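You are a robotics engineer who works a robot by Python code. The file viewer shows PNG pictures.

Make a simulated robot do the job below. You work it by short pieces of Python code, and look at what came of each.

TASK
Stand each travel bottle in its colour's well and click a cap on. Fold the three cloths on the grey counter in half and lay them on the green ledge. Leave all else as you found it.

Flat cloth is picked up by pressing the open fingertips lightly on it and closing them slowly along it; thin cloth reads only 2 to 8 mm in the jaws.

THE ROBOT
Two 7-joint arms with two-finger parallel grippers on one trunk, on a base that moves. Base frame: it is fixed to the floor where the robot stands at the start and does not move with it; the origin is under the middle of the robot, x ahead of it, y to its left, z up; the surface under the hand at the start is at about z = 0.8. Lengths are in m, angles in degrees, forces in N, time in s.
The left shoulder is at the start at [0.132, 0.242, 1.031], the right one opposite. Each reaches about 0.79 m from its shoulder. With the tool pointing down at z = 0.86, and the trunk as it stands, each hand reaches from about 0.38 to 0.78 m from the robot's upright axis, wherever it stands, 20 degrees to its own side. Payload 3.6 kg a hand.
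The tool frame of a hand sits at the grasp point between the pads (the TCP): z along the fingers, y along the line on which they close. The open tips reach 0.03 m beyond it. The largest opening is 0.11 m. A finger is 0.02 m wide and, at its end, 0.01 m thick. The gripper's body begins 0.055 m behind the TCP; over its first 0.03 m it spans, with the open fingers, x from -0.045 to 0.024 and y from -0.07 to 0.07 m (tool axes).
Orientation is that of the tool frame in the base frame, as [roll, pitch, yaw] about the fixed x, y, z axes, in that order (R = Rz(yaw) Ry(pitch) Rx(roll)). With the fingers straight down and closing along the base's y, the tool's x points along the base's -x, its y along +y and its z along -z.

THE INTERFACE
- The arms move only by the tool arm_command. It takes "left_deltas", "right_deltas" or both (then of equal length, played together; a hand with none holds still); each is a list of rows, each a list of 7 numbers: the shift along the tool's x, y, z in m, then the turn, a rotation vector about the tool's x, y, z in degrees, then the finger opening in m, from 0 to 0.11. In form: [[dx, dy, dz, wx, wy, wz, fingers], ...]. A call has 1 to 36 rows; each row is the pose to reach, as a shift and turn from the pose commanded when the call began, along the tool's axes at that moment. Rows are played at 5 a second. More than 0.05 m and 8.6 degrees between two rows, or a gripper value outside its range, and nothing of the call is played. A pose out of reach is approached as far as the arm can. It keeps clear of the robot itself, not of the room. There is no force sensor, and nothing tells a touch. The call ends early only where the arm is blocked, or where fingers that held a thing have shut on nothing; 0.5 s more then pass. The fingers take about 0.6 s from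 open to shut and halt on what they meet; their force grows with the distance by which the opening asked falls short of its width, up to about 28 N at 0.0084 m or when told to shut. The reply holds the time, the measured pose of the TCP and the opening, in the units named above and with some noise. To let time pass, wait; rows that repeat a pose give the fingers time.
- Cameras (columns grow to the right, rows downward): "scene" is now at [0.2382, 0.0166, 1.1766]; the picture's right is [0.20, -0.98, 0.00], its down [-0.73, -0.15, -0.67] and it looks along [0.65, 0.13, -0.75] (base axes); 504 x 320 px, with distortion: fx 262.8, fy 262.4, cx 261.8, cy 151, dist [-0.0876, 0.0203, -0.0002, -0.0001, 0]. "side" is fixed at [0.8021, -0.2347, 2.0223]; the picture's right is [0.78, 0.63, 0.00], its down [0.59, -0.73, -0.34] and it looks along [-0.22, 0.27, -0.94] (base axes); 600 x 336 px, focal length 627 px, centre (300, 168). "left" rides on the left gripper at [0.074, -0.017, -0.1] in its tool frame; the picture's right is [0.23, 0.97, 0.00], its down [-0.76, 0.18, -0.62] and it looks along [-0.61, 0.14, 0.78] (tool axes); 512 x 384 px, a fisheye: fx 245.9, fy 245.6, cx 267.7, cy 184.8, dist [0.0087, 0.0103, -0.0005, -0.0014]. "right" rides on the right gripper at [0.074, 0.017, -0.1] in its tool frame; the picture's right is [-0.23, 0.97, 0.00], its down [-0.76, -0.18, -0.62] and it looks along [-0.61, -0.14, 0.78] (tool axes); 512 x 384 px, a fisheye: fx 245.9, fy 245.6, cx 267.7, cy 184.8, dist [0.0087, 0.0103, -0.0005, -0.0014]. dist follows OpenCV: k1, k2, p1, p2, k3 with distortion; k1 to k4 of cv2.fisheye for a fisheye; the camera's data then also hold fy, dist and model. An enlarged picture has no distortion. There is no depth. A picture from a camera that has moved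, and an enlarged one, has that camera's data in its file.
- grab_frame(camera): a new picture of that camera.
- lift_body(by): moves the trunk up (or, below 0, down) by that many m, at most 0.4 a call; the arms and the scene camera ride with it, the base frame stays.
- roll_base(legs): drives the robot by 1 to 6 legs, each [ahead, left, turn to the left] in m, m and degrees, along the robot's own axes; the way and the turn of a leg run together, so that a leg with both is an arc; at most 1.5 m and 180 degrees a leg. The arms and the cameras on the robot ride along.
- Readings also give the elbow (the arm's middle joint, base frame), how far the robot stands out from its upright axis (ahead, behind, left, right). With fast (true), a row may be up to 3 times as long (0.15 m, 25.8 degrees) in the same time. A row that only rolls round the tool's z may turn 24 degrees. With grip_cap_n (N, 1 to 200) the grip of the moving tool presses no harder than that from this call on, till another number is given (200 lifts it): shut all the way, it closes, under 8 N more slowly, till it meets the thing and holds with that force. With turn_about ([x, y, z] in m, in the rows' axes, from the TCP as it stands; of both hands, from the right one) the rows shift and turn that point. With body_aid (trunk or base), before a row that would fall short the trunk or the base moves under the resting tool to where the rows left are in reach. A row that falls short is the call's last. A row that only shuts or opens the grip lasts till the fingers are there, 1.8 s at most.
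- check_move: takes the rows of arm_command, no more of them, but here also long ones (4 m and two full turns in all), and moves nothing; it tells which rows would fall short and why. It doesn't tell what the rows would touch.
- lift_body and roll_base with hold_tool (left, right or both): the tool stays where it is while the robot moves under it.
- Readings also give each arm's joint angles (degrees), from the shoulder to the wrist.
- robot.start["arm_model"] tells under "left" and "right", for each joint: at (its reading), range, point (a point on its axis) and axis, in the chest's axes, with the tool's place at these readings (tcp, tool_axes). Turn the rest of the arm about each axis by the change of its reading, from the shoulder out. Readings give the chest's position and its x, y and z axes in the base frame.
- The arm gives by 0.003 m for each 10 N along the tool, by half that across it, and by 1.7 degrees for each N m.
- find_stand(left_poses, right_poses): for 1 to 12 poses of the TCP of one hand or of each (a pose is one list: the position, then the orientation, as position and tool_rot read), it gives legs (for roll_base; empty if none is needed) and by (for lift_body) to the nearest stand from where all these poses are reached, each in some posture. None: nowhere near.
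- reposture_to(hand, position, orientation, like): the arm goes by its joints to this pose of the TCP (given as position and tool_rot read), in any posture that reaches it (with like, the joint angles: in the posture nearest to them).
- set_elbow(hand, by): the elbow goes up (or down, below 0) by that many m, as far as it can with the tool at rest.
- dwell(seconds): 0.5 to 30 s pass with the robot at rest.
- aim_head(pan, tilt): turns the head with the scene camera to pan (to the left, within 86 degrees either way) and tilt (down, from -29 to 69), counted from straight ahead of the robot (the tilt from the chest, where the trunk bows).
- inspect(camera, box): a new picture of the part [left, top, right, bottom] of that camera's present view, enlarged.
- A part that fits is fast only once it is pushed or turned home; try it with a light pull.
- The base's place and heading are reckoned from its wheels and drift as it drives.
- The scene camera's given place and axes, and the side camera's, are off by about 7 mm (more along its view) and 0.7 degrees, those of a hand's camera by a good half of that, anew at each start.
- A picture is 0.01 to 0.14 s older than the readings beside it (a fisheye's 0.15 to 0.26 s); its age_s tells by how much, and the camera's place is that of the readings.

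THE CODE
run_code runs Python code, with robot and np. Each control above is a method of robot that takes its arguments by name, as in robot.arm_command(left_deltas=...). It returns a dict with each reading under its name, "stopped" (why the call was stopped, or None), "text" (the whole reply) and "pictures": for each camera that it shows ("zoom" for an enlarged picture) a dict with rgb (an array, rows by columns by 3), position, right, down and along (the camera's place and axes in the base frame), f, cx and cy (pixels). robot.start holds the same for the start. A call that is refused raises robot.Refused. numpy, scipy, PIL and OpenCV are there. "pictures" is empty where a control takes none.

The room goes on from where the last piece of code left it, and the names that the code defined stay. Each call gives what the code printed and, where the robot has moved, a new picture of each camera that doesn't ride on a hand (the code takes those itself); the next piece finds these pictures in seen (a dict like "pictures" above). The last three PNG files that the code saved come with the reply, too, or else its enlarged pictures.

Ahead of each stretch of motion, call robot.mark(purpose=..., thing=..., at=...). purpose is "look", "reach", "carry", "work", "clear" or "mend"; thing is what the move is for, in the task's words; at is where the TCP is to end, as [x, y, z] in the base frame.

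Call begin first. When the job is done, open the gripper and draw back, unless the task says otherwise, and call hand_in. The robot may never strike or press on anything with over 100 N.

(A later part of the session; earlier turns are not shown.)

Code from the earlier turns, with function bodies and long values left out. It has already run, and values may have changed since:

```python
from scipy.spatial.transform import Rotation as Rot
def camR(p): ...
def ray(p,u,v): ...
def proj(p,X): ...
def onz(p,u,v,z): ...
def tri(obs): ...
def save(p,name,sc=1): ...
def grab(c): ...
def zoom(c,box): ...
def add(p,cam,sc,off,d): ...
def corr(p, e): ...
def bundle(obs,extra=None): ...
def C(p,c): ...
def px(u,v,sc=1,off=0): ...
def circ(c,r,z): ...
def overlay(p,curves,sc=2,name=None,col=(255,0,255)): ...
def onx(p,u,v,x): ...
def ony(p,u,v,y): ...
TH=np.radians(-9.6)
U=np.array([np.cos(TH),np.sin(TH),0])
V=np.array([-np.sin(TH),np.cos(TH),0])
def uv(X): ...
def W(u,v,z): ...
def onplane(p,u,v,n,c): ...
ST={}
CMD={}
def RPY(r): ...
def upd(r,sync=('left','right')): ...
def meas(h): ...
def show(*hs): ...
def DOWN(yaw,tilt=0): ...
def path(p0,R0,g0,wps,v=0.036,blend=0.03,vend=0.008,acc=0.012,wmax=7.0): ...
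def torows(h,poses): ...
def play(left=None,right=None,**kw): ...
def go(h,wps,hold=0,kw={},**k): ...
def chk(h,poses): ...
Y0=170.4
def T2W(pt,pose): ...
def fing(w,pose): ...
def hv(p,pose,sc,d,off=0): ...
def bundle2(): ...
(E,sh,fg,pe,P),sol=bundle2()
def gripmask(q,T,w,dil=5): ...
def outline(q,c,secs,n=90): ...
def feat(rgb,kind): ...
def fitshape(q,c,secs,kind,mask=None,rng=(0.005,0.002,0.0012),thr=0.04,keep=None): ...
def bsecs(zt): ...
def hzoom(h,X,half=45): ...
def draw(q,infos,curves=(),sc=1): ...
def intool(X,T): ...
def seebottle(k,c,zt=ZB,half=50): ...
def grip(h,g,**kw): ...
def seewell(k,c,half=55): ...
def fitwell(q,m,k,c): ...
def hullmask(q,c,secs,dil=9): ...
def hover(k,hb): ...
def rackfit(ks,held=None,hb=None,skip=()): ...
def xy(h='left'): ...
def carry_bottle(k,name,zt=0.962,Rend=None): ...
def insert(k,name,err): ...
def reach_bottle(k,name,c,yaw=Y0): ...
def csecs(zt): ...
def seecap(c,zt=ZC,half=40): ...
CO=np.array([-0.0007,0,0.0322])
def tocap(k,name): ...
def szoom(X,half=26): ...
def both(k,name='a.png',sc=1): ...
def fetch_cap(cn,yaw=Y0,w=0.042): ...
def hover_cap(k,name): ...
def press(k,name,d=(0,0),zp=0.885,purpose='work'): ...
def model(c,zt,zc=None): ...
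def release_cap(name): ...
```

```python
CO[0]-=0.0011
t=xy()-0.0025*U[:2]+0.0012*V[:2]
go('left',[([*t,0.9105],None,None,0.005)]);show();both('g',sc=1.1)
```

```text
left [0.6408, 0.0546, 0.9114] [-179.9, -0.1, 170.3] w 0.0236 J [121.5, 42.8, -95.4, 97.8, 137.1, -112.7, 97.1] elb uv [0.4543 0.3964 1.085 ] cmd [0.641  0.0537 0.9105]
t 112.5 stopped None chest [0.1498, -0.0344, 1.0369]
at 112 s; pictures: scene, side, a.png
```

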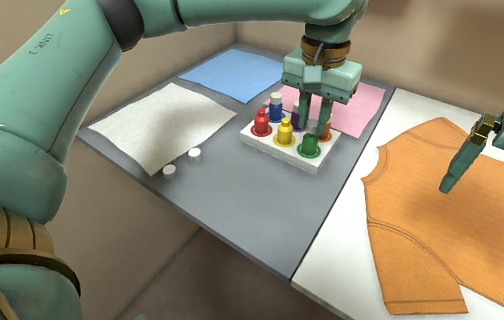

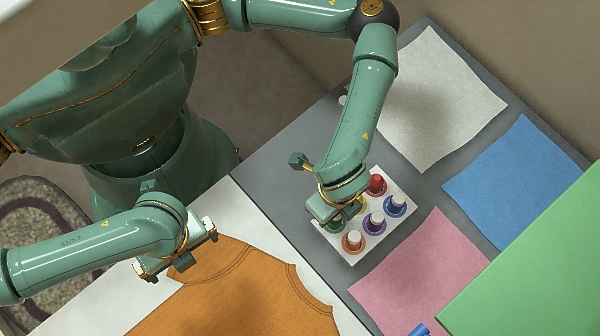

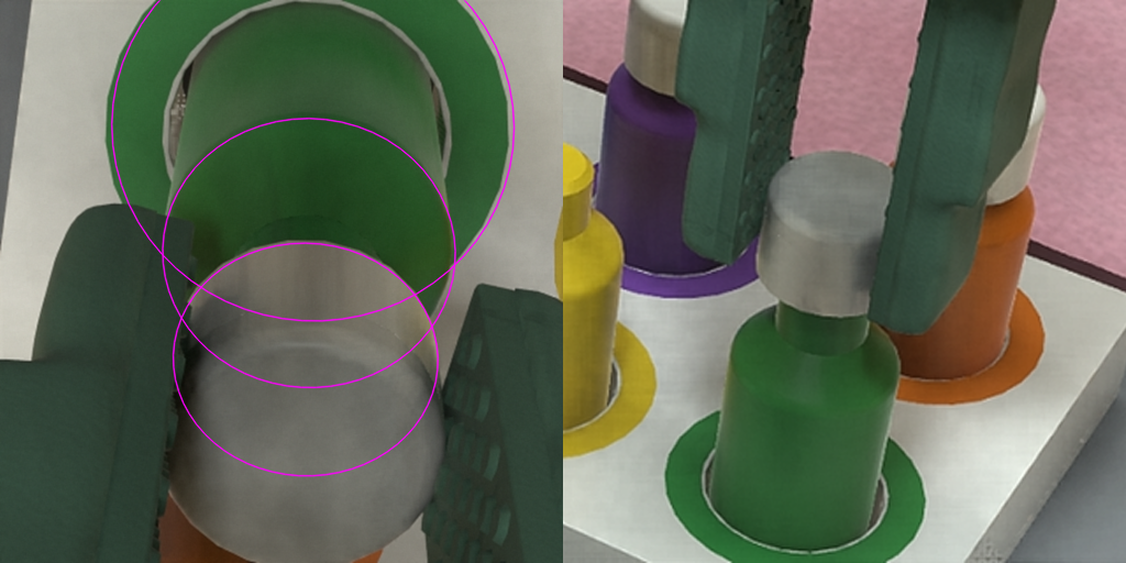

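```python
press('g','green bottle',(0,0),zp=0.885)
```

```text
left [0.6401, 0.0537, 0.8991] [-179.7, 0.8, 170.3] w 0.0236 J [119.5, 43.2, -95.1, 98.7, 133.9, -110.6, 96.5] elb uv [0.455  0.3985 1.077 ] cmd [0.641  0.0537 0.885 ]
t 113.8 stopped None chest [0.1476, -0.0343, 1.0374]
pull [0.6404, 0.0539, 0.9066] 0.0236
at 115 s; pictures: scene, side, a.png
```

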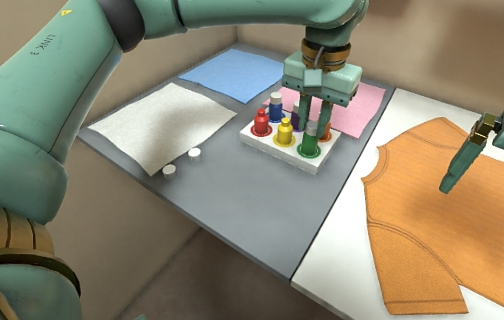

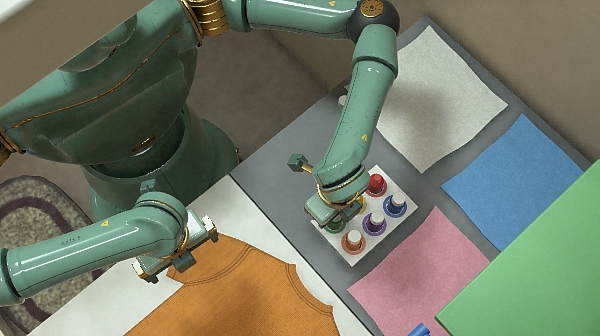

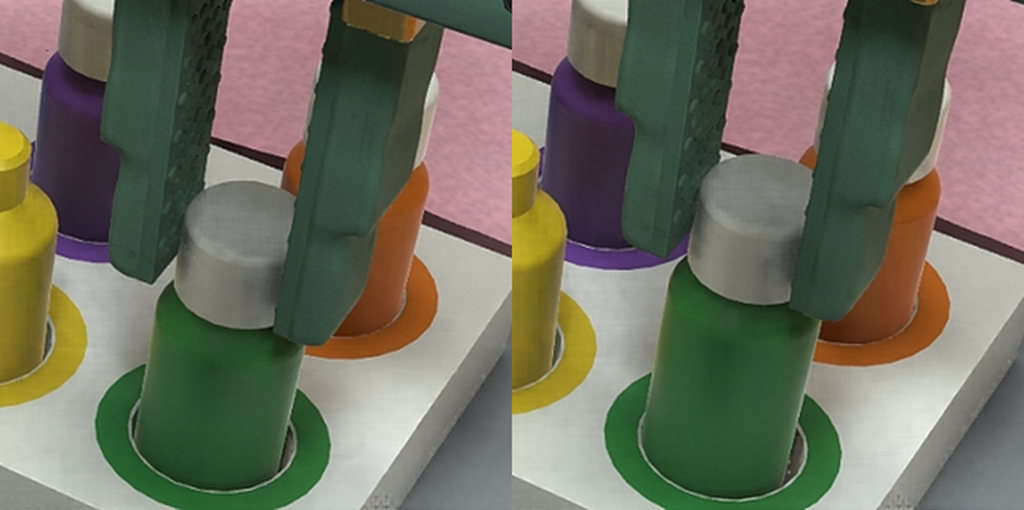

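```python
for k,y in (('c5',100),('c4',100),('c4',240)):
    print(k,y,chk('left',[(np.r_[xy(),.93],DOWN(Y0),.04),(np.r_[P[k][:2],.90],DOWN(y),.04),(np.r_[P[k][:2],.834],DOWN(y),.04),(np.r_[P[k][:2],.90],DOWN(y),.04)]))
release_cap('green bottle')
fetch_cap('c5',100,0.04)
hover_cap('y','yellow bottle')
```

```text
c5 100 every row is in reach
c4 100 every row is in reach
c4 240 every row is in reach
cap [0.555  0.2628] in tool [0.0007 0.0009 0.0426] 67 -0.18 0.08
left [0.554, 0.2636, 0.8349] [-179.8, -0.1, 100.2] w 0.0239 J [103.4, 85.8, -86.1, 124.7, 124.3, -108.9, 9.1] elb uv [0.276  0.5325 1.0281] cmd [0.555  0.2628 0.8335]
t 121.7 stopped None chest [0.1499, -0.0343, 1.0369]
cap [0.5541 0.2614] in tool [-0.0023 -0.0002  0.0182] 14 0.05 0.14
left [0.6522, 0.1078, 0.9121] [179.9, 0.0, 170.4] w 0.0239 J [120.5, 50.2, -93.9, 98.6, 137.1, -116.0, 92.6] elb uv [0.4325 0.429  1.0769] cmd [0.6533 0.1069 0.9115]
t 125.6 stopped None chest [0.15, -0.0343, 1.0372]
at 126 s; pictures: scene, side, b.png, a.png
```

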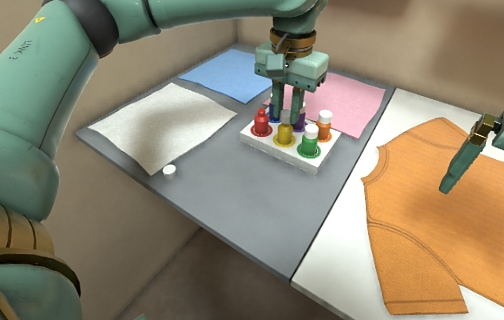

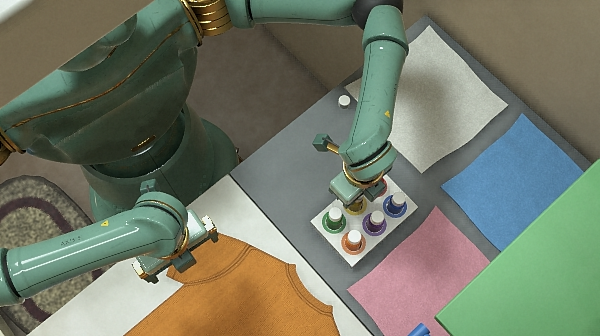

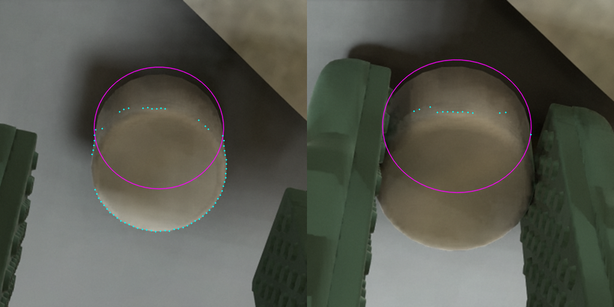

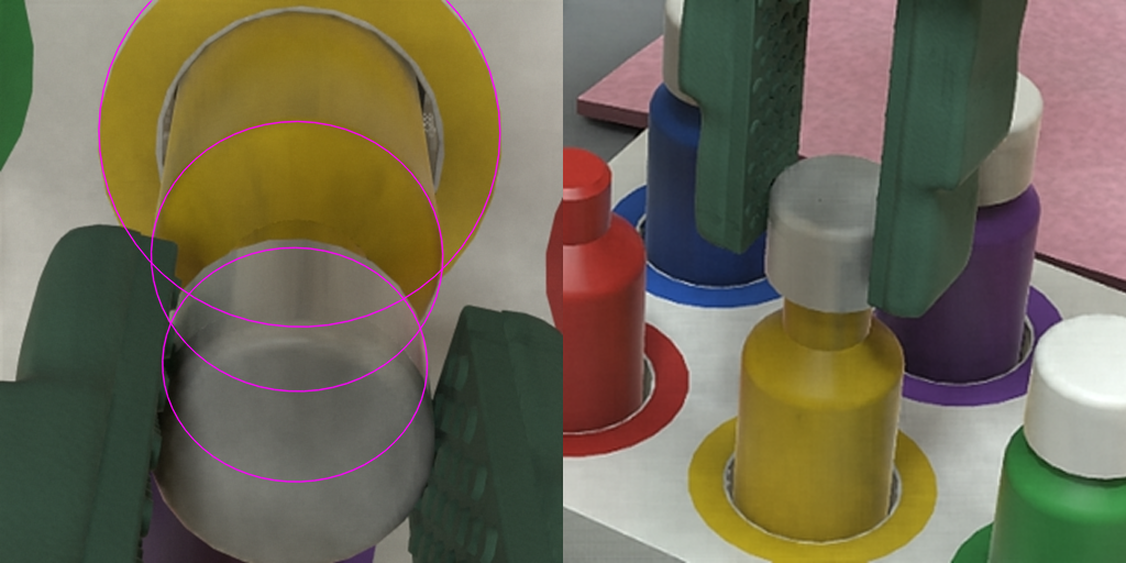

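```python
press('y','yellow bottle',(0.0005,0),zp=0.885)
```

```text
left [0.6527, 0.1067, 0.8968] [179.9, 0.7, 170.5] w 0.0239 J [117.9, 50.5, -93.4, 99.1, 133.6, -113.5, 91.5] elb uv [0.4334 0.4303 1.067 ] cmd [0.6538 0.1068 0.885 ]
t 127.1 stopped None chest [0.1477, -0.0346, 1.0376]
pull [0.6535, 0.1073, 0.9055] 0.0236
at 128 s; pictures: scene, side, a.png
```

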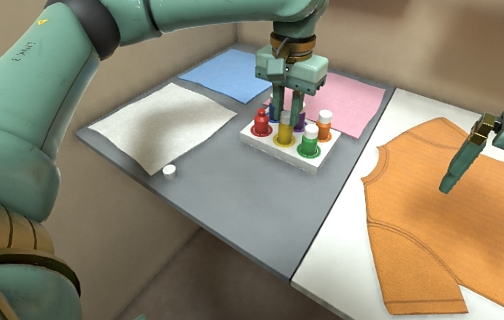

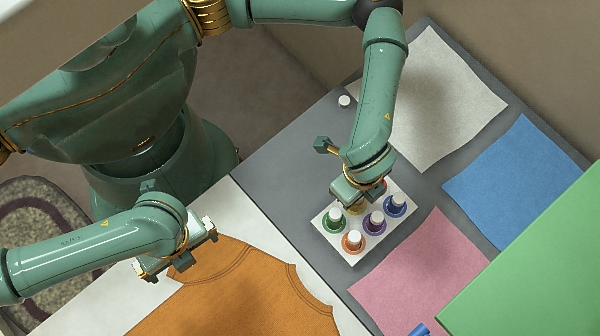

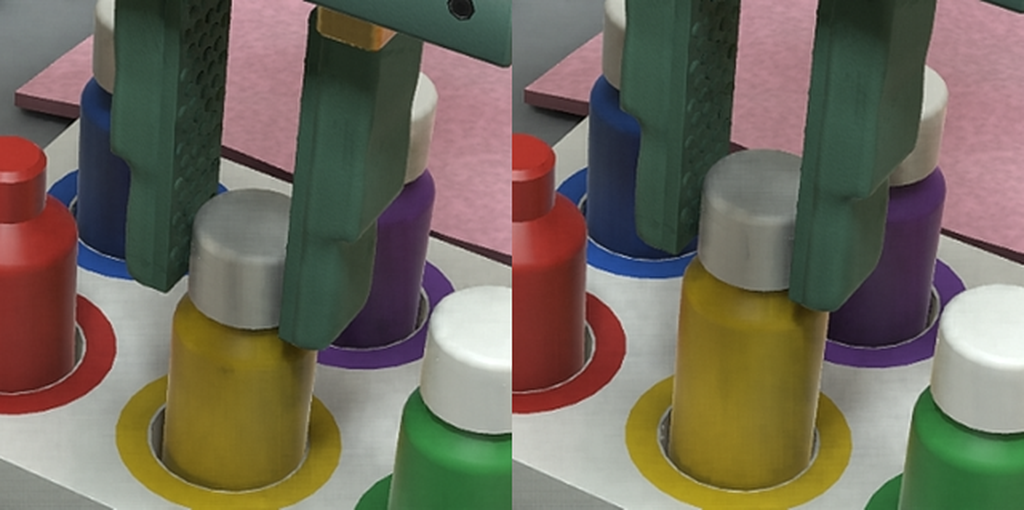

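```python
print(chk('left',[(np.r_[xy(),.93],DOWN(Y0),.04),(np.r_[P['c4'][:2],.925],DOWN(105),.04),(np.r_[P['c4'][:2],.834],DOWN(105),.04),(np.r_[P['c4'][:2],.93],DOWN(105),.04)]))
def hover_cap(k,name,z1=0.94):
    R=DOWN(Y0);t=P['w'+k][:2]-R.apply(CO)[:2]
    robot.mark(purpose='carry',thing='cap for the '+name,at=[*t,0.899])
    go('left',[([*xy(),z1],None,None),([*t,0.945],R,None),([*t,0.9115],None,None,0.016)],blend=0.025);show()
    both(k,sc=1.1)
release_cap('yellow bottle')
fetch_cap('c4',105,0.04)
P['wr'][:2]=[0.6642,0.163]
hover_cap('r','red bottle',0.905)
```

```text
every row is in reach
cap [0.4963 0.2794] in tool [-0.0002  0.0008  0.0421] 68 -0.06 0.06
left [0.4952, 0.2796, 0.8342] [179.9, 0.0, 105.1] w 0.0239 J [111.4, 96.7, -94.5, 136.5, 123.5, -108.5, 14.8] elb uv [0.2176 0.5429 1.0279] cmd [0.4963 0.2794 0.8335]
t 134.5 stopped None chest [0.1498, -0.0343, 1.0372]
cap [0.4955 0.2793] in tool [-0.0004  0.0002  0.0175] 23 0.07 0.12
left [0.664, 0.1638, 0.9119] [179.9, -0.1, 170.5] w 0.0239 J [120.5, 57.3, -93.5, 97.5, 137.2, -118.1, 85.8] elb uv [0.4064 0.4573 1.0699] cmd [0.6644 0.163  0.9115]
t 138.2 stopped None chest [0.1501, -0.0344, 1.0363]
at 138 s; pictures: scene, side, b.png, a.png
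```

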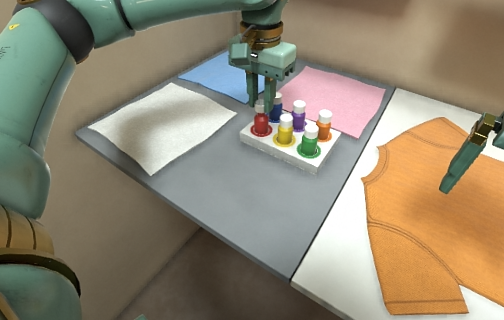

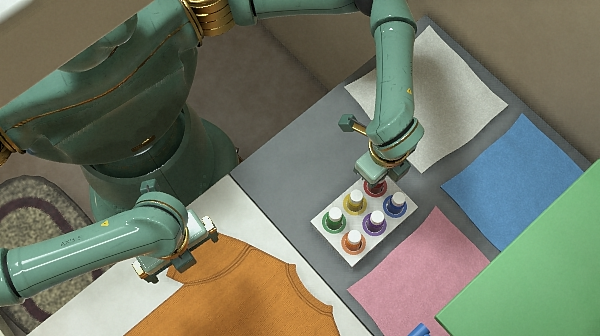

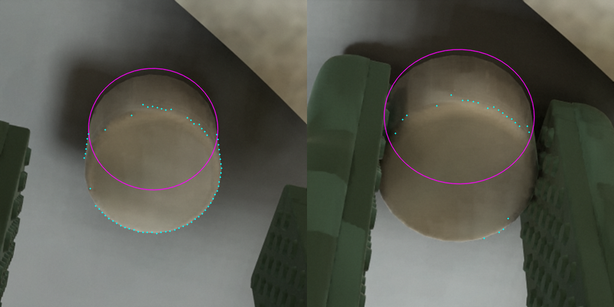

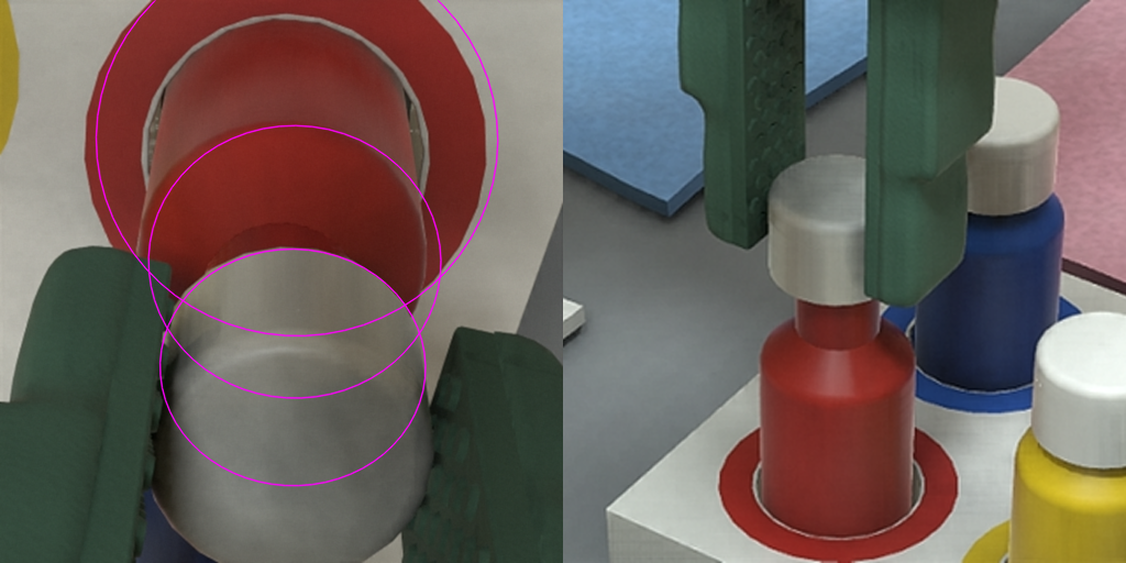

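```python
press('r','red bottle',(-0.0002,-0.0012),zp=0.885)
```

```text
left [0.6629, 0.1618, 0.8968] [180.0, 0.4, 170.4] w 0.0243 J [117.9, 57.6, -93.1, 98.3, 134.0, -115.4, 84.7] elb uv [0.4073 0.4582 1.0611] cmd [0.664  0.1618 0.885 ]
t 139.6 stopped None chest [0.1481, -0.0347, 1.0365]
pull [0.6633, 0.1627, 0.9045] 0.0239
at 141 s; pictures: scene, side, a.png
```

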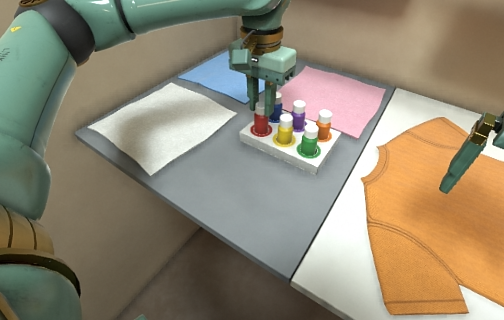

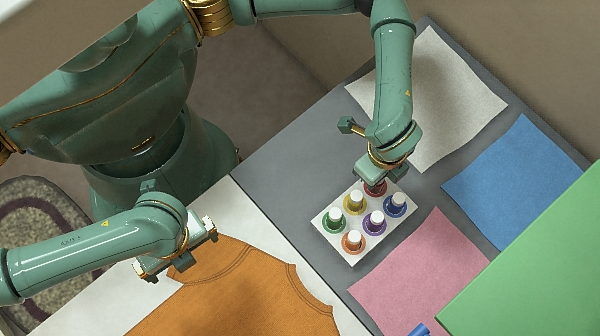

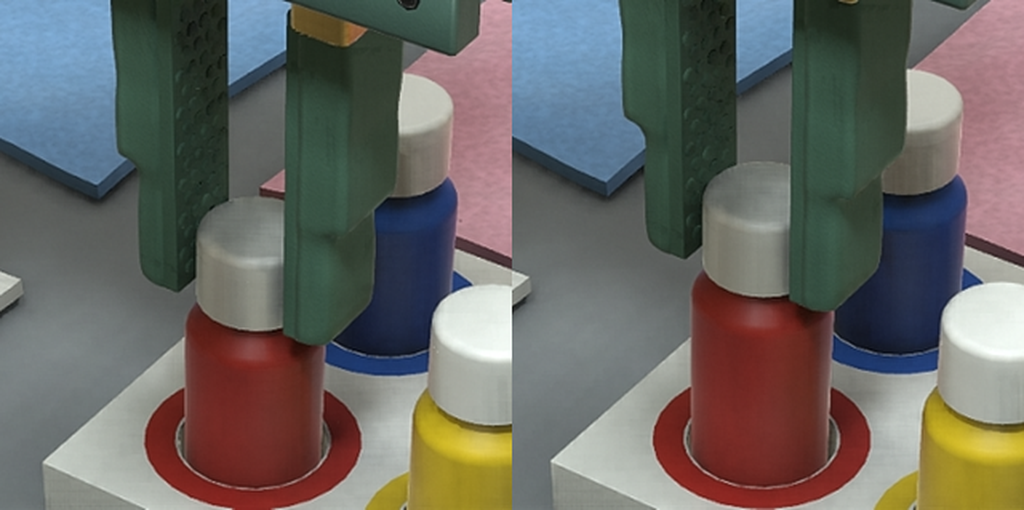

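```python
release_cap('red bottle')
go('left',[([*xy(),0.95],None,None)]);show('left','right')
a=szoom([0.68,0.105,0.85],40);save(a,'a.png',1.6)
b=zoom('scene',[70,60,260,190]);save(b,'b.png',2.2)
```

```text
left [0.6629, 0.1618, 0.951] [179.9, 0.0, 170.5] w 0.0399 J [126.0, 55.8, -94.3, 95.4, 143.9, -123.6, 88.8] elb uv [0.4072 0.4522 1.0891] cmd [0.664  0.1618 0.95  ]
right [0.5012, -0.188, 0.9851] [-179.7, 0.0, 164.7] w 0.1098 J [137.4, 21.4, -98.9, 100.0, -97.0, 106.9, -137.9] elb uv [ 0.4041 -0.3637  1.173 ] cmd [ 0.5013 -0.1878  0.9851]
t 142.9 stopped None chest [0.1499, -0.0344, 1.0362]
at 143 s; pictures: scene, side, a.png, b.png
```

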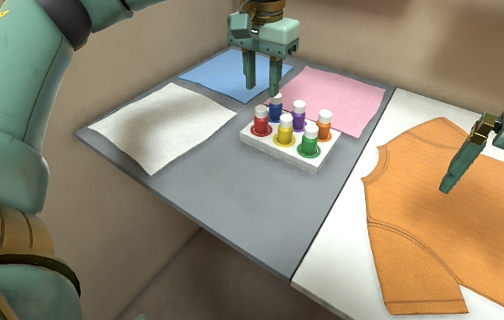

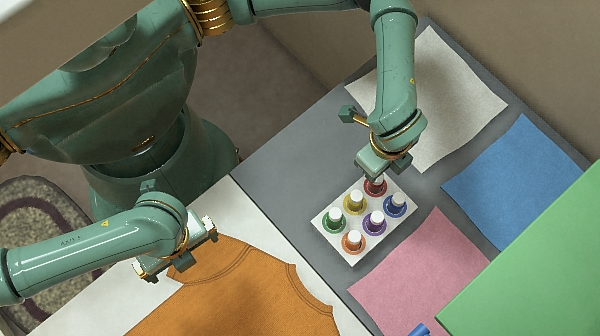

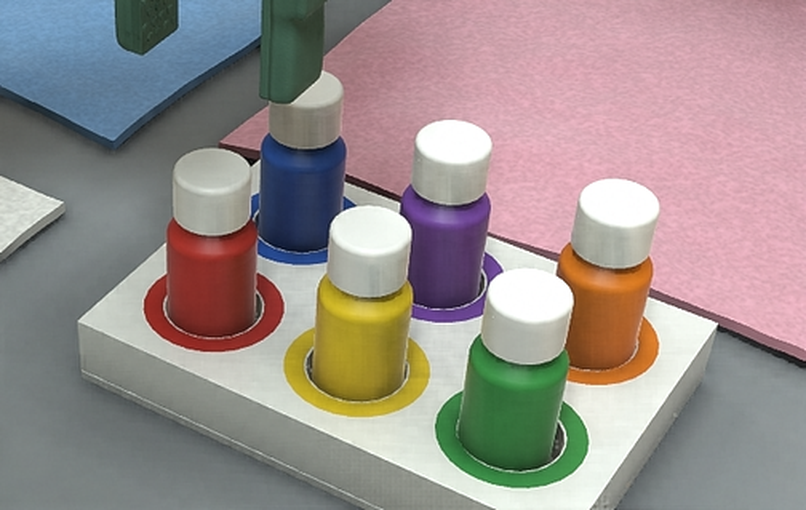

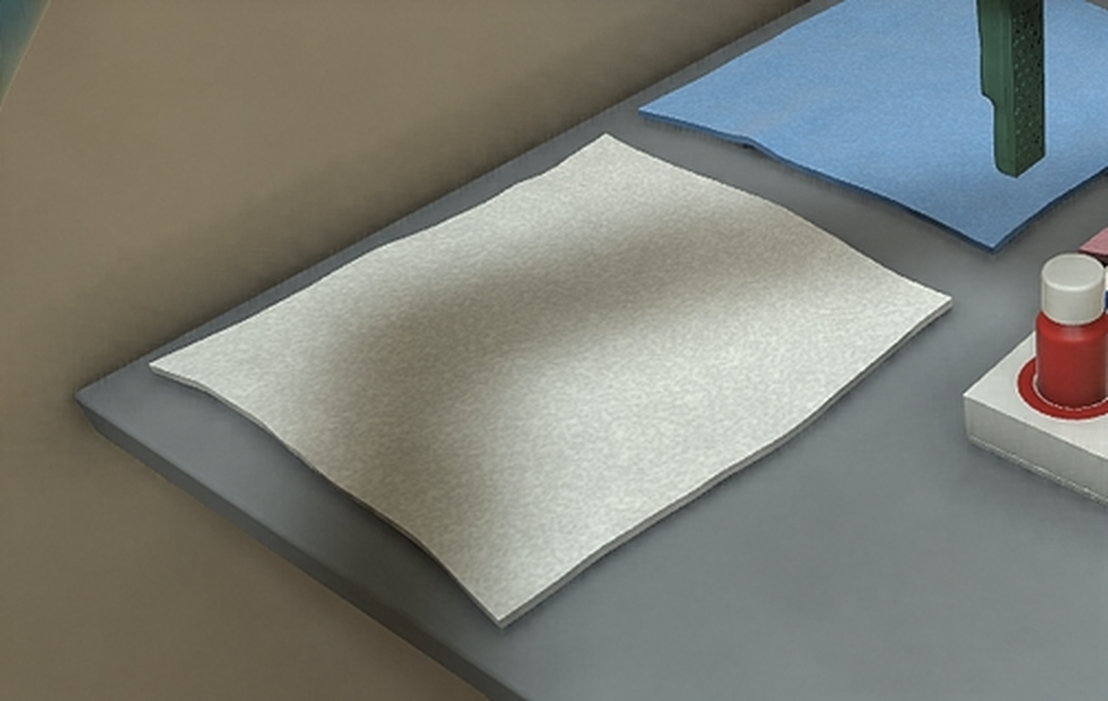

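```python
zb=C(zoom('side',[0,0,330,300]),'side')
rx,ry,rh=ST['robot x, y, heading']
overlay(zb,[circ([rx,ry],.12,z) for z in (.5,.6,.7,.8)]+[circ([rx,ry],.25,.25),np.array([[rx,ry,0],[rx,ry,1.2]]),[ST['chest position']]],2.2,'a.png')
hd=np.radians(rh);F=np.array([np.cos(hd),np.sin(hd),0]);Lf=np.array([-np.sin(hd),np.cos(hd),0])
Rf=Rot.from_euler('z',hd)*RPY([180,-90,180])
print(Rf.as_matrix())
for z in (1.05,1.25,1.45):
    for x in (0.85,0.95,1.05):
        print(z,x,chk('left',[(np.r_[rx,ry,0]+F*x+Lf*.242+[0,0,z],Rf,.04)])[:330])
```

```text
[[-0.      0.2538 -0.9673]
 [ 0.      0.9673  0.2538]
 [ 1.      0.     -0.    ]]
1.05 0.85 left hand would fall short: row 1 (row 1: joint 5 at its end (1 is at the shoulder); short by 0.266 m and 77.0 degrees; no clear posture reaches the last pose from here; it does with the base 0.45 m ahead and 0.0 to the left and the trunk moved by -0.15; with body_aid the robot looks for a place from which the rows are in reach)
1.05 0.95 left hand would fall short: row 1 (row 1: joint 5 at its end (1 is at the shoulder); short by 0.345 m and 77.0 degrees; no clear posture reaches the last pose from here; it does with the base 0.6 m ahead and 0.0 to the left and the trunk moved by -0.15; with body_aid the robot looks for a place from which the rows are in reach)
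1.05 1.05 left hand would fall short: row 1 (row 1: joint 5 at its end (1 is at the shoulder); short by 0.424 m and 76.0 degrees; no clear posture reaches the last pose from here; it does with the base 0.6 m ahead and 0.0 to the left and the trunk moved by -0.15; with body_aid the robot looks for a place from which the rows are in reach)
1.25 0.85 left hand would fall short: row 1 (row 1: joint 5 at its end (1 is at the shoulder); short by 0.37 m and 79.0 degrees; no clear posture reaches the last pose from here; it does with the base 0.45 m ahead and 0.0 to the left; with body_aid the robot looks for a place from which the rows are in reach)
1.25 0.95 left hand would fall short: row 1 (row 1: joint 5 at its end (1 is at the shoulder); short by 0.435 m and 79.0 degrees; no clear posture reaches the last pose from here; it does with the base 0.6 m ahead and 0.0 to the left; with body_aid the robot looks for a place from which the rows are in reach)
1.25 1.05 left hand would fall short: row 1 (row 1: joint 5 at its end (1 is at the shoulder); short by 0.506 m and 79.0 degrees; no clear posture reaches the last pose from here; with body_aid the robot looks for a place from which the rows are in reach)
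1.45 0.85 left hand would fall short: row 1 (row 1: joint 5 at its end (1 is at the shoulder); short by 0.522 m and 81.0 degrees; no clear posture reaches the last pose from here; it does with the base 0.6 m ahead and 0.0 to the left; with body_aid the robot looks for a place from which the rows are in reach)
1.45 0.95 left hand would fall short: row 1 (row 1: joint 5 at its end (1 is at the shoulder); short by 0.572 m and 81.0 degrees; no clear posture reaches the last pose from here; it does with the base 0.6 m ahead and 0.0 to the left and the trunk moved by 0.15; with body_aid the robot looks for a place from which the rows are in reach)
1.45 1.05 left hand would fall short: row 1 (row 1: joint 5 at its end (1 is at the shoulder); short by 0.629 m and 81.0 degrees; no clear posture reaches the last pose from here; with body_aid the robot looks for a place from which the rows are in reach)
at 143 s; pictures: scene, side, a.png
```

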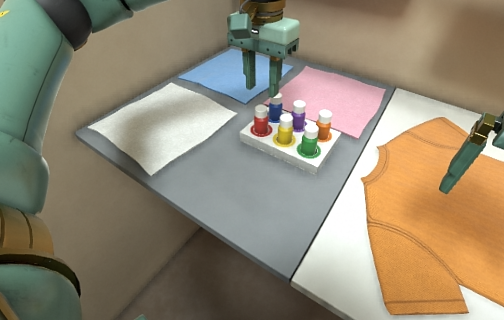

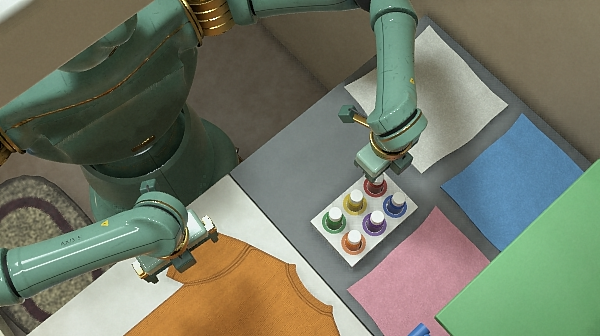

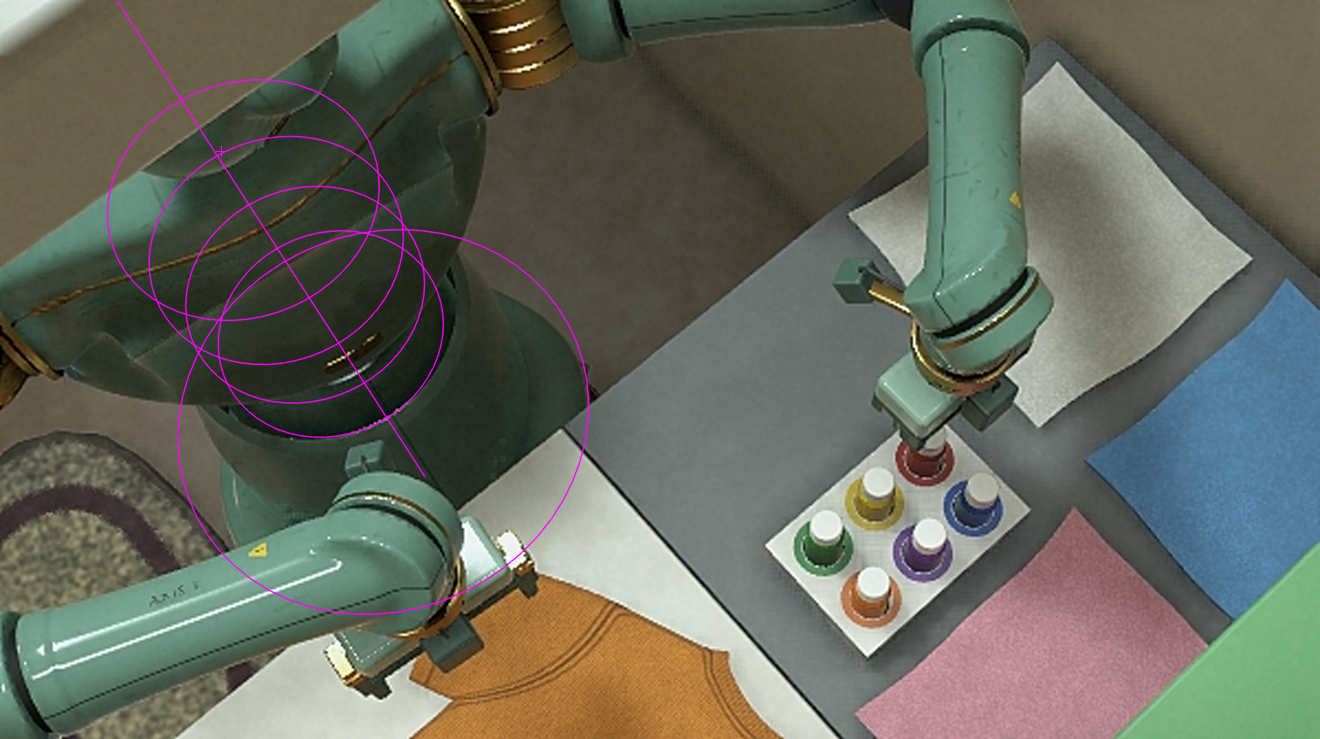

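```python
AM=robot.start['arm_model']
class Arm:
    def __init__(s,h):
        m=AM[h];s.q0=np.array(m['at']);s.pt=np.array(m['point']);s.ax=np.array(m['axis']);s.ax/=np.linalg.norm(s.ax,axis=1)[:,None]
        s.tcp=np.array(m['tcp']);s.R=np.array(m['tool_axes']).T;s.rg=np.array(m['range'],float)
        s.R=Rot.from_matrix(s.R).as_matrix()
    def fk(s,q,ch):
        R=ch[1].copy();t=ch[0].copy();pts=[];axs=[]
        for i in range(7):
            pts.append(R@s.pt[i]+t);axs.append(R@s.ax[i])
            a=s.ax[i];th=np.radians(q[i]-s.q0[i]);K=np.array([[0,-a[2],a[1]],[a[2],0,-a[0]],[-a[1],a[0],0]]);Ri=np.eye(3)+np.sin(th)*K+(1-np.cos(th))*K@K
            t=t+R@(s.pt[i]-Ri@s.pt[i]);R=R@Ri
        return R@s.tcp+t,R@s.R,np.array(pts),np.array(axs)
ARM={h:Arm(h) for h in('left','right')}
def chest(): return (np.array(ST['chest position']),np.array(ST['chest axes']).T)
for h in ARM:
    p,R,pts,_=ARM[h].fk(ST[h+'_joint angles'],chest());print(h,p,ST[h+'_position'],Rot.from_matrix(R).as_euler('xyz',degrees=True),pts[3],ST[h+'_elbow'])
    print((pts-p)@R, np.linalg.norm(np.diff(pts,axis=0),axis=1))
Rf=Rot.from_euler('z',hd)*Rot.from_matrix([[0,0,1],[0,1,0],[-1,0,0]])
for z in (1.03,1.1,1.2,1.35,1.5):
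    out=[]
    for x in np.arange(0.72,1.04,0.02):
        t=chk('left',[(np.r_[rx,ry,0]+F*x+Lf*.242+[0,0,z],Rf,.04)])
        k='base' if 'with the base' in t else ('ok' if 'every row' in t else ('post' if 'another posture' in t else t.split(';')[-2][-45:]))
        if not out or out[-1][1]!=k: out.append((round(x,2),k))
    print(z,out)
```

```text
left [0.6625 0.1619 0.9517] [0.6629, 0.1618, 0.951] [179.8899   0.0029 170.5739] [0.4774 0.3778 1.0891] [0.4769, 0.378, 1.0891]
[[ 0.4382 -0.1065 -0.0788]
 [ 0.4315 -0.0388 -0.0787]
 [ 0.374   0.0332 -0.0946]
 [ 0.218   0.183  -0.1371]
 [ 0.1347  0.1384 -0.1577]
 [-0.     -0.     -0.19  ]
 [-0.     -0.     -0.135 ]] [0.068  0.0936 0.2204 0.0967 0.1958 0.055 ]
right [ 0.5004 -0.1878  0.9851] [0.5012, -0.188, 0.9851] [-179.6327   -0.082   164.7142] [ 0.3377 -0.4258  1.173 ] [0.3378, -0.426, 1.173]
[[ 0.3597 -0.1185 -0.0439]
 [ 0.3595 -0.1865 -0.0435]
 [ 0.2834 -0.2207 -0.0859]
 [ 0.0944 -0.2736 -0.186 ]
 [ 0.0469 -0.19   -0.1963]
 [-0.      0.0001 -0.19  ]
 [-0.0001  0.0001 -0.135 ]] [0.068  0.0936 0.2203 0.0967 0.1959 0.055 ]
1.03 [(np.float64(0.72), 'ok'), (np.float64(0.94), 'e is in reach with the trunk moved by -0.05 m'), (np.float64(0.96), 'se is in reach with the trunk moved by -0.1 m'), (np.float64(0.98), 'base')]
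1.1 [(np.float64(0.72), 'ok'), (np.float64(0.94), 'e is in reach with the trunk moved by -0.05 m'), (np.float64(0.96), 'base')]
1.2 [(np.float64(0.72), 'ok'), (np.float64(0.92), 'base')]
1.35 [(np.float64(0.72), 'ok'), (np.float64(0.84), 'se is in reach with the trunk moved by 0.05 m'), (np.float64(0.86), 'base')]
1.5 [(np.float64(0.72), 'se is in reach with the trunk moved by 0.15 m'), (np.float64(0.74), 'ose is in reach with the trunk moved by 0.2 m'), (np.float64(0.76), 'ose is in reach with the trunk moved by 0.1 m'), (np.float64(0.78), 'se is in reach with the trunk moved by 0.15 m'), (np.float64(0.8), 'se is in reach with the trunk moved by 0.25 m'), (np.float64(0.82), 'ose is in reach with the trunk moved by 0.4 m'), (np.float64(0.84), 'base')]
at 143 s; pictures: scene, side
```

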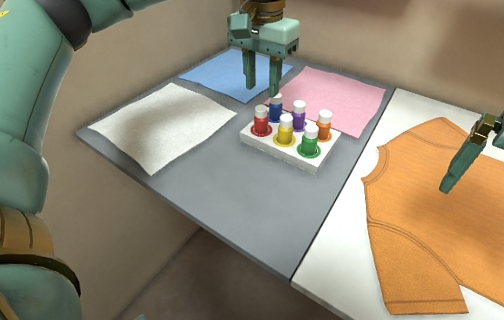

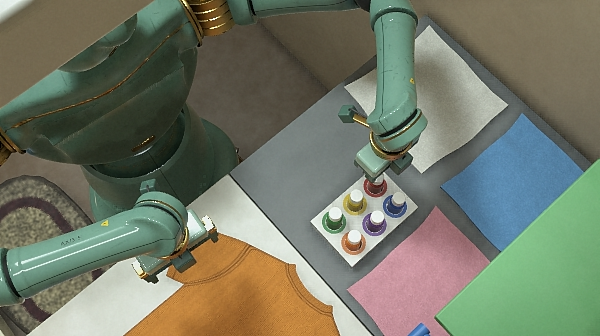

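```python
def ikstep(A,q,ch,p,R,w=None,it=12,bias=None):
    q=np.array(q,float);lo,hi=A.rg[:,0],A.rg[:,1];w=np.ones(7) if w is None else w
    for _ in range(it):
        pc,Rc,pts,ax=A.fk(q,ch);e=np.r_[p-pc,0.3*Rot.from_matrix(R@Rc.T).as_rotvec()]
        if np.linalg.norm(e)<2e-5: break
        J=np.vstack([np.cross(ax,pc-pts).T,0.3*ax.T]);ww=w.copy()
        for k in range(3):
            Jw=J*ww;dq=np.degrees(ww*(Jw.T@np.linalg.solve(Jw@Jw.T+1e-4*np.eye(6),e)))
            bad=((q+dq>hi)&(q>=hi-1e-6))|((q+dq<lo)&(q<=lo+1e-6))
            if not bad.any(): break
            ww[bad]=0
        m=np.abs(dq).max()
        if m>10: dq*=10/m
        q=np.clip(q+dq,lo,hi)
    pc,Rc,pts,ax=A.fk(q,ch)
    return q,np.linalg.norm(p-pc),np.degrees(Rot.from_matrix(R@Rc.T).magnitude())
def simpath(h,q,ch,poses,w=None,sub=2):
    A=ARM[h];out=[];p0,R0,_,_=A.fk(q,ch);R0=Rot.from_matrix(R0)
    for p,R,g in poses:
        for k in range(1,sub+1):
            f=k/sub;q,ep,er=ikstep(A,q,ch,p0+(p-p0)*f,(R0*Rot.from_rotvec((R0.inv()*R).as_rotvec()*f)).as_matrix(),w)
        out.append((q,ep,er));p0,R0=p,R
    return out
def simwp(h,q,ch,wps,**k):
    p0,R0,_,_=ARM[h].fk(q,ch);return simpath(h,q,ch,path(p0,Rot.from_matrix(R0),0.04,wps),**k)
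ch=chest();np.set_printoptions(precision=3)
tests=[([149.2,61.6,-102.9,116.1,163.8,-129.2,101.7],[([.5337,.2159,.965],DOWN(Y0),None),([.5337,.2159,.915],None,None)],[136.8,78.7,-105.1,128.9,142.9,-119.3,96.0]),
([131.6,87.5,-106.9,139.0,133.3,-114.7,94.9],[([.4939,.2316,.962],None,None),([.7159,.1543,.96],None,None),([.7159,.1543,.9044],None,None)],[120.3,49.6,-96.7,82.4,135.4,-114.7,76.0]),
([119.0,57.7,-98.4,98.9,130.9,-109.3,81.4],[([.6639,.1623,.927],None,None),([.5957,.1979,.927],DOWN(120),None),([.5957,.1979,.868],None,None)],[112.7,70.8,-89.6,116.7,131.1,-114.3,39.0]),
([111.4,96.7,-94.5,136.5,123.5,-108.5,14.8],[([.4963,.2794,.905],None,None),([.6644,.163,.945],DOWN(Y0),None),([.6644,.163,.9115],None,None)],[120.5,57.3,-93.5,97.5,137.2,-118.1,85.8])]
for q0,wp,q1 in tests: print(simwp('left',q0,ch,wp)[-1][0]-q1)
```

```text
[ 0.456 -0.071 -0.681 -0.202 -0.306  0.425 -0.254]
[-1.209 -0.221  1.652 -0.248 -0.635 -0.878  0.548]
[ 0.413 -0.141 -0.855 -0.292 -0.303  0.5   -0.572]
[-2.727 -0.177  3.385 -0.277 -0.121 -1.918  1.097]
at 143 s; pictures: none, as the robot has not moved
```

```python
def chest_at(u,v,hdg,dz=0.0):
    pit=np.interp(dz,[-.1,0,.05,.1,.15,1],[27,18.26,12.5,6.5,1.5,0]);x=0.113*np.sin(np.radians(pit))/np.sin(np.radians(18.26))
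    a=TH+np.radians(hdg);R=(Rot.from_euler('z',a)*Rot.from_euler('y',pit,degrees=True)).as_matrix()
    return (W(u,v,1.036+dz)+x*np.array([np.cos(a),np.sin(a),0]),R)
def TR(yaw,tilt=0,lean=0):  # yaw in the counter's axes; tilt: fingers swing towards the back wall; lean: fingers swing to the left
    return Rot.from_rotvec(-np.radians(tilt)*V)*Rot.from_rotvec(np.radians(lean)*U)*DOWN(yaw-9.6)
def tip(u,v,z,R): return W(u,v,z)-0.03*R.apply([0,0,1])
MUV=np.array([U,V,[0,0,1]])
def spheres(h,q,ch):
    p,R,pts,ax=ARM[h].fk(q,ch);S=[]
    for a,b,r in((1,3,.048),(3,5,.046)):
        for f in np.linspace(0,1,7): S.append([*(pts[a]*(1-f)+pts[b]*f),r])
    S+=[[*pts[3],.058],[*pts[5],.052],[*pts[6],.046]]
    sy=-1 if h=='left' else 1
    for c,r in [([.08,sy*.017,-.106],.026),([.05,0,-.14],.015),([-.01,.04,-.085],.036),([-.01,-.04,-.085],.036),([0,.055,-.06],.016),([0,-.055,-.06],.016),([-.03,0,-.09],.025)]: S.append([*(p+R@c),r])
    S=np.array(S);S[:,:3]=S[:,:3]@MUV.T;return S
BOX=dict(wallL=([-1,.654,0],[2,2,3]),wallB=([1.025,-2,0],[2,2,3]),ledge=([.868,.09,1.18],[1.1,.7,1.2]),brkL=([.92,.61,1.1],[1.1,.7,1.19]),brkR=([.92,.1,1.1],[1.1,.135,1.19]),rack=([.59,.125,.7],[.72,.315,.886]),top=([.4,-1,.775],[1.1,.7,.805]),towel=([.94,-1,.95],[1.1,.07,1.7]))
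def clear(S):
    o={}
    for k,(lo,hi) in BOX.items():
        d=np.maximum(np.maximum(np.array(lo)-S[:,:3],S[:,:3]-np.array(hi)),0);o[k]=(np.linalg.norm(d,axis=1)-S[:,3]).min()
    return o
def report(h,tr,ch):
    cl=[clear(spheres(h,q,ch)) for q,_,_ in tr];Q=np.array([t[0] for t in tr]);rg=ARM[h].rg
    mg=np.minimum(Q-rg[:,0],rg[:,1]-Q).min(0)
    m={k:round(float(min(c[k] for c in cl)),3) for k in BOX}
    return dict(err=round(max(t[1] for t in tr),4),rot=round(max(t[2] for t in tr),1),jm=np.round(mg).astype(int).tolist(),**{k:v for k,v in m.items() if v<.06})
def sols(h,ch,p,R,n=60,seed=0):
    rng=np.random.default_rng(seed);A=ARM[h];out=[]
    for i in range(n):
        q,ep,er=ikstep(A,rng.uniform(A.rg[:,0],A.rg[:,1]),ch,p,R.as_matrix(),it=60)
        if ep<1e-3 and er<.3: out.append(q)
    return out
def cycle(u0,v0,v1,yaw,lean=0):
    T=lambda t:TR(yaw,t,lean)
    return [(tip(u0,v0,.83,T(0)),T(0),None),(tip(min(u0,.82),v0,1.0,T(15)),T(15),None),(tip(.82,v1,1.2,T(45)),T(45),None),(tip(.84,v1,1.335,T(70)),T(70),None),(tip(.985,v1,1.33,T(85)),T(85),None),(tip(.985,v1,1.29,T(85)),T(85),None),(tip(.905,v1,1.215,T(62)),T(62),None),(tip(.82,v1,1.23,T(60)),T(60),None)]
def survey(h,st,u0,v0,v1,yaw,n=40,show=6):
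    ch=chest_at(*st);R=TR(yaw);S=sols(h,ch,tip(u0,v0,.803,R),R,n);res=[]
    for q in S:
        if any(np.abs(q-r[0]).max()<14 for r in res): continue
        res.append((q,report(h,simwp(h,q,ch,cycle(u0,v0,v1,yaw),sub=1),ch)))
    res.sort(key=lambda r:r[1]['err']*3+max(0,.03-r[1].get('wallL',1))-min(min(r[1]['jm']),15)*.0005)
    print(h,yaw,st,len(S))
    for q,r in res[:show]: print('  ',np.round(q).astype(int).tolist(),'elb',uv(ARM[h].fk(q,ch)[2][3]),r)
import time;t0=time.time()
for h,v0,v1 in(('left',.305,.31),('right',.135,.14)):
    for yaw in(90,270): survey(h,(.21,.16,0),.865,v0,v1,yaw,30,4)
print(time.time()-t0)
```

```text
left 90 (0.21, 0.16, 0) 4
   [134, 7, -147, 67, 161, -71, -39] elb [0.632 0.425 1.145] {'err': np.float64(0.0), 'rot': np.float64(0.0), 'jm': [0, 30, 1, 45, 1, 75, 133], 'wallL': 0.047, 'ledge': 0.017}
   [134, 7, -147, 67, -58, 71, 101] elb [0.632 0.425 1.146] {'err': np.float64(0.0), 'rot': np.float64(0.0), 'jm': [0, 30, 0, 45, 24, 75, 29], 'wallL': 0.046, 'ledge': 0.017}
   [92, 18, -61, 67, -164, 133, 83] elb [0.638 0.473 0.959] {'err': np.float64(0.0), 'rot': np.float64(0.0), 'jm': [25, 41, 71, 45, 0, 14, 52], 'wallL': 0.044, 'ledge': 0.017}
left 270 (0.21, 0.16, 0) 6
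   [117, 20, -108, 67, -105, 96, -75] elb [0.641 0.483 1.067] {'err': np.float64(0.0), 'rot': np.float64(0.0), 'jm': [7, 43, 39, 45, 16, 60, 97], 'wallL': 0.04, 'ledge': 0.017}
   [109, 22, -94, 67, -121, 106, -78] elb [0.642 0.489 1.035] {'err': np.float64(0.0), 'rot': np.float64(0.0), 'jm': [16, 45, 53, 45, 5, 47, 93], 'wallL': 0.041, 'ledge': 0.017}
   [101, 21, -79, 67, -139, 118, -85] elb [0.641 0.487 1.   ] {'err': np.float64(0.0), 'rot': np.float64(0.0), 'jm': [25, 43, 68, 45, 0, 33, 87], 'wallL': 0.044, 'ledge': 0.017}
   [131, 11, -138, 67, -69, 76, -76] elb [0.635 0.444 1.131] {'err': np.float64(0.0), 'rot': np.float64(0.0), 'jm': [0, 34, 9, 45, 24, 75, 96], 'wallL': 0.046, 'ledge': 0.017}
right 90 (0.21, 0.16, 0) 7
   [113, 1, -103, 51, -108, 100, -72] elb [ 0.653 -0.06   1.052] {'err': np.float64(0.0), 'rot': np.float64(0.0), 'jm': [8, 24, 44, 47, 15, 57, 99], 'ledge': 0.017, 'brkR': 0.021, 'towel': 0.032}
   [102, 1, -78, 51, -142, 117, -81] elb [ 0.653 -0.061  1.002] {'err': np.float64(0.0), 'rot': np.float64(0.0), 'jm': [21, 23, 65, 47, 0, 32, 90], 'ledge': 0.017, 'brkR': 0.021, 'towel': 0.032}
   [127, -7, -138, 51, -64, 81, -74] elb [ 0.64  -0.026  1.108] {'err': np.float64(0.0), 'rot': np.float64(0.0), 'jm': [0, 16, 9, 47, 30, 77, 97], 'ledge': 0.017, 'brkR': 0.021, 'towel': 0.032}
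   [121, -2, -121, 51, 146, -90, 162] elb [ 0.648 -0.048  1.082] {'err': np.float64(0.0289), 'rot': np.float64(6.0), 'jm': [0, 12, 0, 47, 13, 72, 0], 'ledge': 0.019, 'brkR': 0.021, 'towel': 0.032}
right 270 (0.21, 0.16, 0) 10
   [97, 0, -66, 51, -158, 126, 92] elb [ 0.65  -0.054  0.981] {'err': np.float64(0.0), 'rot': np.float64(0.0), 'jm': [21, 23, 65, 48, 0, 21, 43], 'ledge': 0.017, 'brkR': 0.021, 'towel': 0.047}
   [127, -7, -139, 51, 164, -80, -28] elb [ 0.639 -0.023  1.11 ] {'err': np.float64(0.0), 'rot': np.float64(0.0), 'jm': [0, 16, 9, 47, 0, 77, 145], 'ledge': 0.017, 'brkR': 0.021, 'towel': 0.047}
   [85, -11, -32, 51, 89, -149, 5] elb [ 0.63  -0.009  0.933] {'err': np.float64(0.0), 'rot': np.float64(0.0), 'jm': [40, 12, 91, 48, 26, 0, 128], 'ledge': 0.017, 'brkR': 0.021, 'towel': 0.047}
   [130, -10, -147, 51, -52, 78, 103] elb [ 0.634 -0.011  1.118] {'err': np.float64(0.0), 'rot': np.float64(0.0), 'jm': [0, 13, 0, 48, 30, 77, 24], 'ledge': 0.017, 'brkR': 0.021, 'towel': 0.047}
2.4802451133728027
at 143 s; pictures: none, as the robot has not moved
```

```python
SEED={'left':np.array([109,22,-94,67,-121,106,-78.]),'right':np.array([102,1,-78,51,-142,117,95.])}
def famsols(h,ch,p,R):
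    out=[]
    for j3 in(-140,-125,-110,-95,-80,-65):
        q=SEED[h].copy();q[2]=j3;q[4]=np.interp(j3,[-140,-65],[-65,-155]);w=np.ones(7);w[2]=0
        q,ep,er=ikstep(ARM[h],q,ch,p,R.as_matrix(),w=w,it=40)
        if ep<1e-3 and er<.3: out.append(q)
    return out
def score(r): return min(r.get('wallL',.06),.06)-r['err']*10-r['rot']*.01-max(0,4-min(r['jm']))*.002
def bestarm(h,st,u0,v0,v1,cyc=True):
    ch=chest_at(*st);R=TR(270);best=None
    for q in famsols(h,ch,tip(u0,v0,.803,R),R):
        wp=cycle(u0,v0,v1,270)
        r=report(h,simwp(h,q,ch,wp if cyc else wp[:1]+[(tip(u0,v0,.93,R),R,None)],sub=1),ch)
        if best is None or score(r)>score(best[1]): best=(np.round(q).astype(int).tolist(),r)
    return best
t0=time.time()
print('BLUE')
for st in [(.21,.2,10),(.21,.2,20),(.21,.25,10),(.21,.25,15),(.21,.25,20),(.21,.3,10),(.21,.15,20),(.21,.15,30)]:
    print(st)
    for h,v0,v1 in(('left',.578,.44),('right',.403,.265)): print('   ',h,bestarm(h,st,.84,v0,v1))
print(time.time()-t0)
```

```text
BLUE
(0.21, 0.2, 10)
    left ([128, 21, -140, 57, -72, 81, -104], {'err': np.float64(0.0), 'rot': np.float64(0.0), 'jm': [0, 37, 7, 51, 42, 80, 68], 'wallL': -0.034, 'ledge': 0.017, 'brkL': 0.047})
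    right None
(0.21, 0.2, 20)
    left ([117, -2, -140, 24, -69, 95, -121], {'err': np.float64(0.0), 'rot': np.float64(0.0), 'jm': [0, 12, 7, 19, 75, 67, 50], 'wallL': -0.004, 'ledge': 0.017, 'brkL': 0.047})
    right ([110, 0, -95, 47, -119, 106, 124], {'err': np.float64(0.0), 'rot': np.float64(0.0), 'jm': [4, 23, 45, 45, 3, 43, 35], 'ledge': 0.017})
(0.21, 0.25, 10)
    left ([117, 25, -110, 61, -104, 96, -96], {'err': np.float64(0.0), 'rot': np.float64(0.0), 'jm': [12, 33, 37, 50, 22, 62, 76], 'wallL': -0.058, 'ledge': 0.017, 'brkL': 0.047})
    right ([109, -11, -95, 36, -119, 106, 114], {'err': np.float64(0.0), 'rot': np.float64(0.0), 'jm': [8, 12, 52, 34, 5, 47, 36], 'ledge': 0.017})
(0.21, 0.25, 15)
    left ([126, 7, -140, 50, -67, 83, -103], {'err': np.float64(0.0), 'rot': np.float64(0.0), 'jm': [0, 20, 7, 37, 54, 79, 69], 'wallL': -0.046, 'ledge': 0.017, 'brkL': 0.047})
    right ([110, 1, -95, 52, -119, 105, 123], {'err': np.float64(0.0), 'rot': np.float64(0.0), 'jm': [6, 24, 49, 47, 4, 44, 36], 'ledge': 0.017})
(0.21, 0.25, 20)
    left ([120, -5, -140, 33, -66, 91, -111], {'err': np.float64(0.0759), 'rot': np.float64(9.0), 'jm': [0, 0, 7, 0, 56, 69, 60], 'wallL': -0.031, 'ledge': 0.019, 'brkL': 0.047})
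    right ([110, 12, -95, 64, -119, 105, 128], {'err': np.float64(0.0), 'rot': np.float64(0.0), 'jm': [2, 35, 46, 42, 2, 42, 36], 'ledge': 0.017})
(0.21, 0.3, 10)
    left ([117, 20, -110, 63, -103, 95, -89], {'err': np.float64(0.0), 'rot': np.float64(0.0), 'jm': [11, 25, 37, 45, 23, 63, 82], 'wallL': -0.058, 'ledge': 0.017, 'brkL': 0.047})
    right ([110, 2, -95, 55, -119, 105, 120], {'err': np.float64(0.0), 'rot': np.float64(0.0), 'jm': [8, 25, 52, 45, 4, 46, 37], 'ledge': 0.017})
(0.21, 0.15, 20)
    left None
    right None
(0.21, 0.15, 30)
    left None
    right ([128, 1, -140, 55, -64, 79, 131], {'err': np.float64(0.0), 'rot': np.float64(0.0), 'jm': [0, 23, 6, 48, 1, 40, 32], 'ledge': 0.017})
3.019960880279541
at 143 s; pictures: none, as the robot has not moved
```

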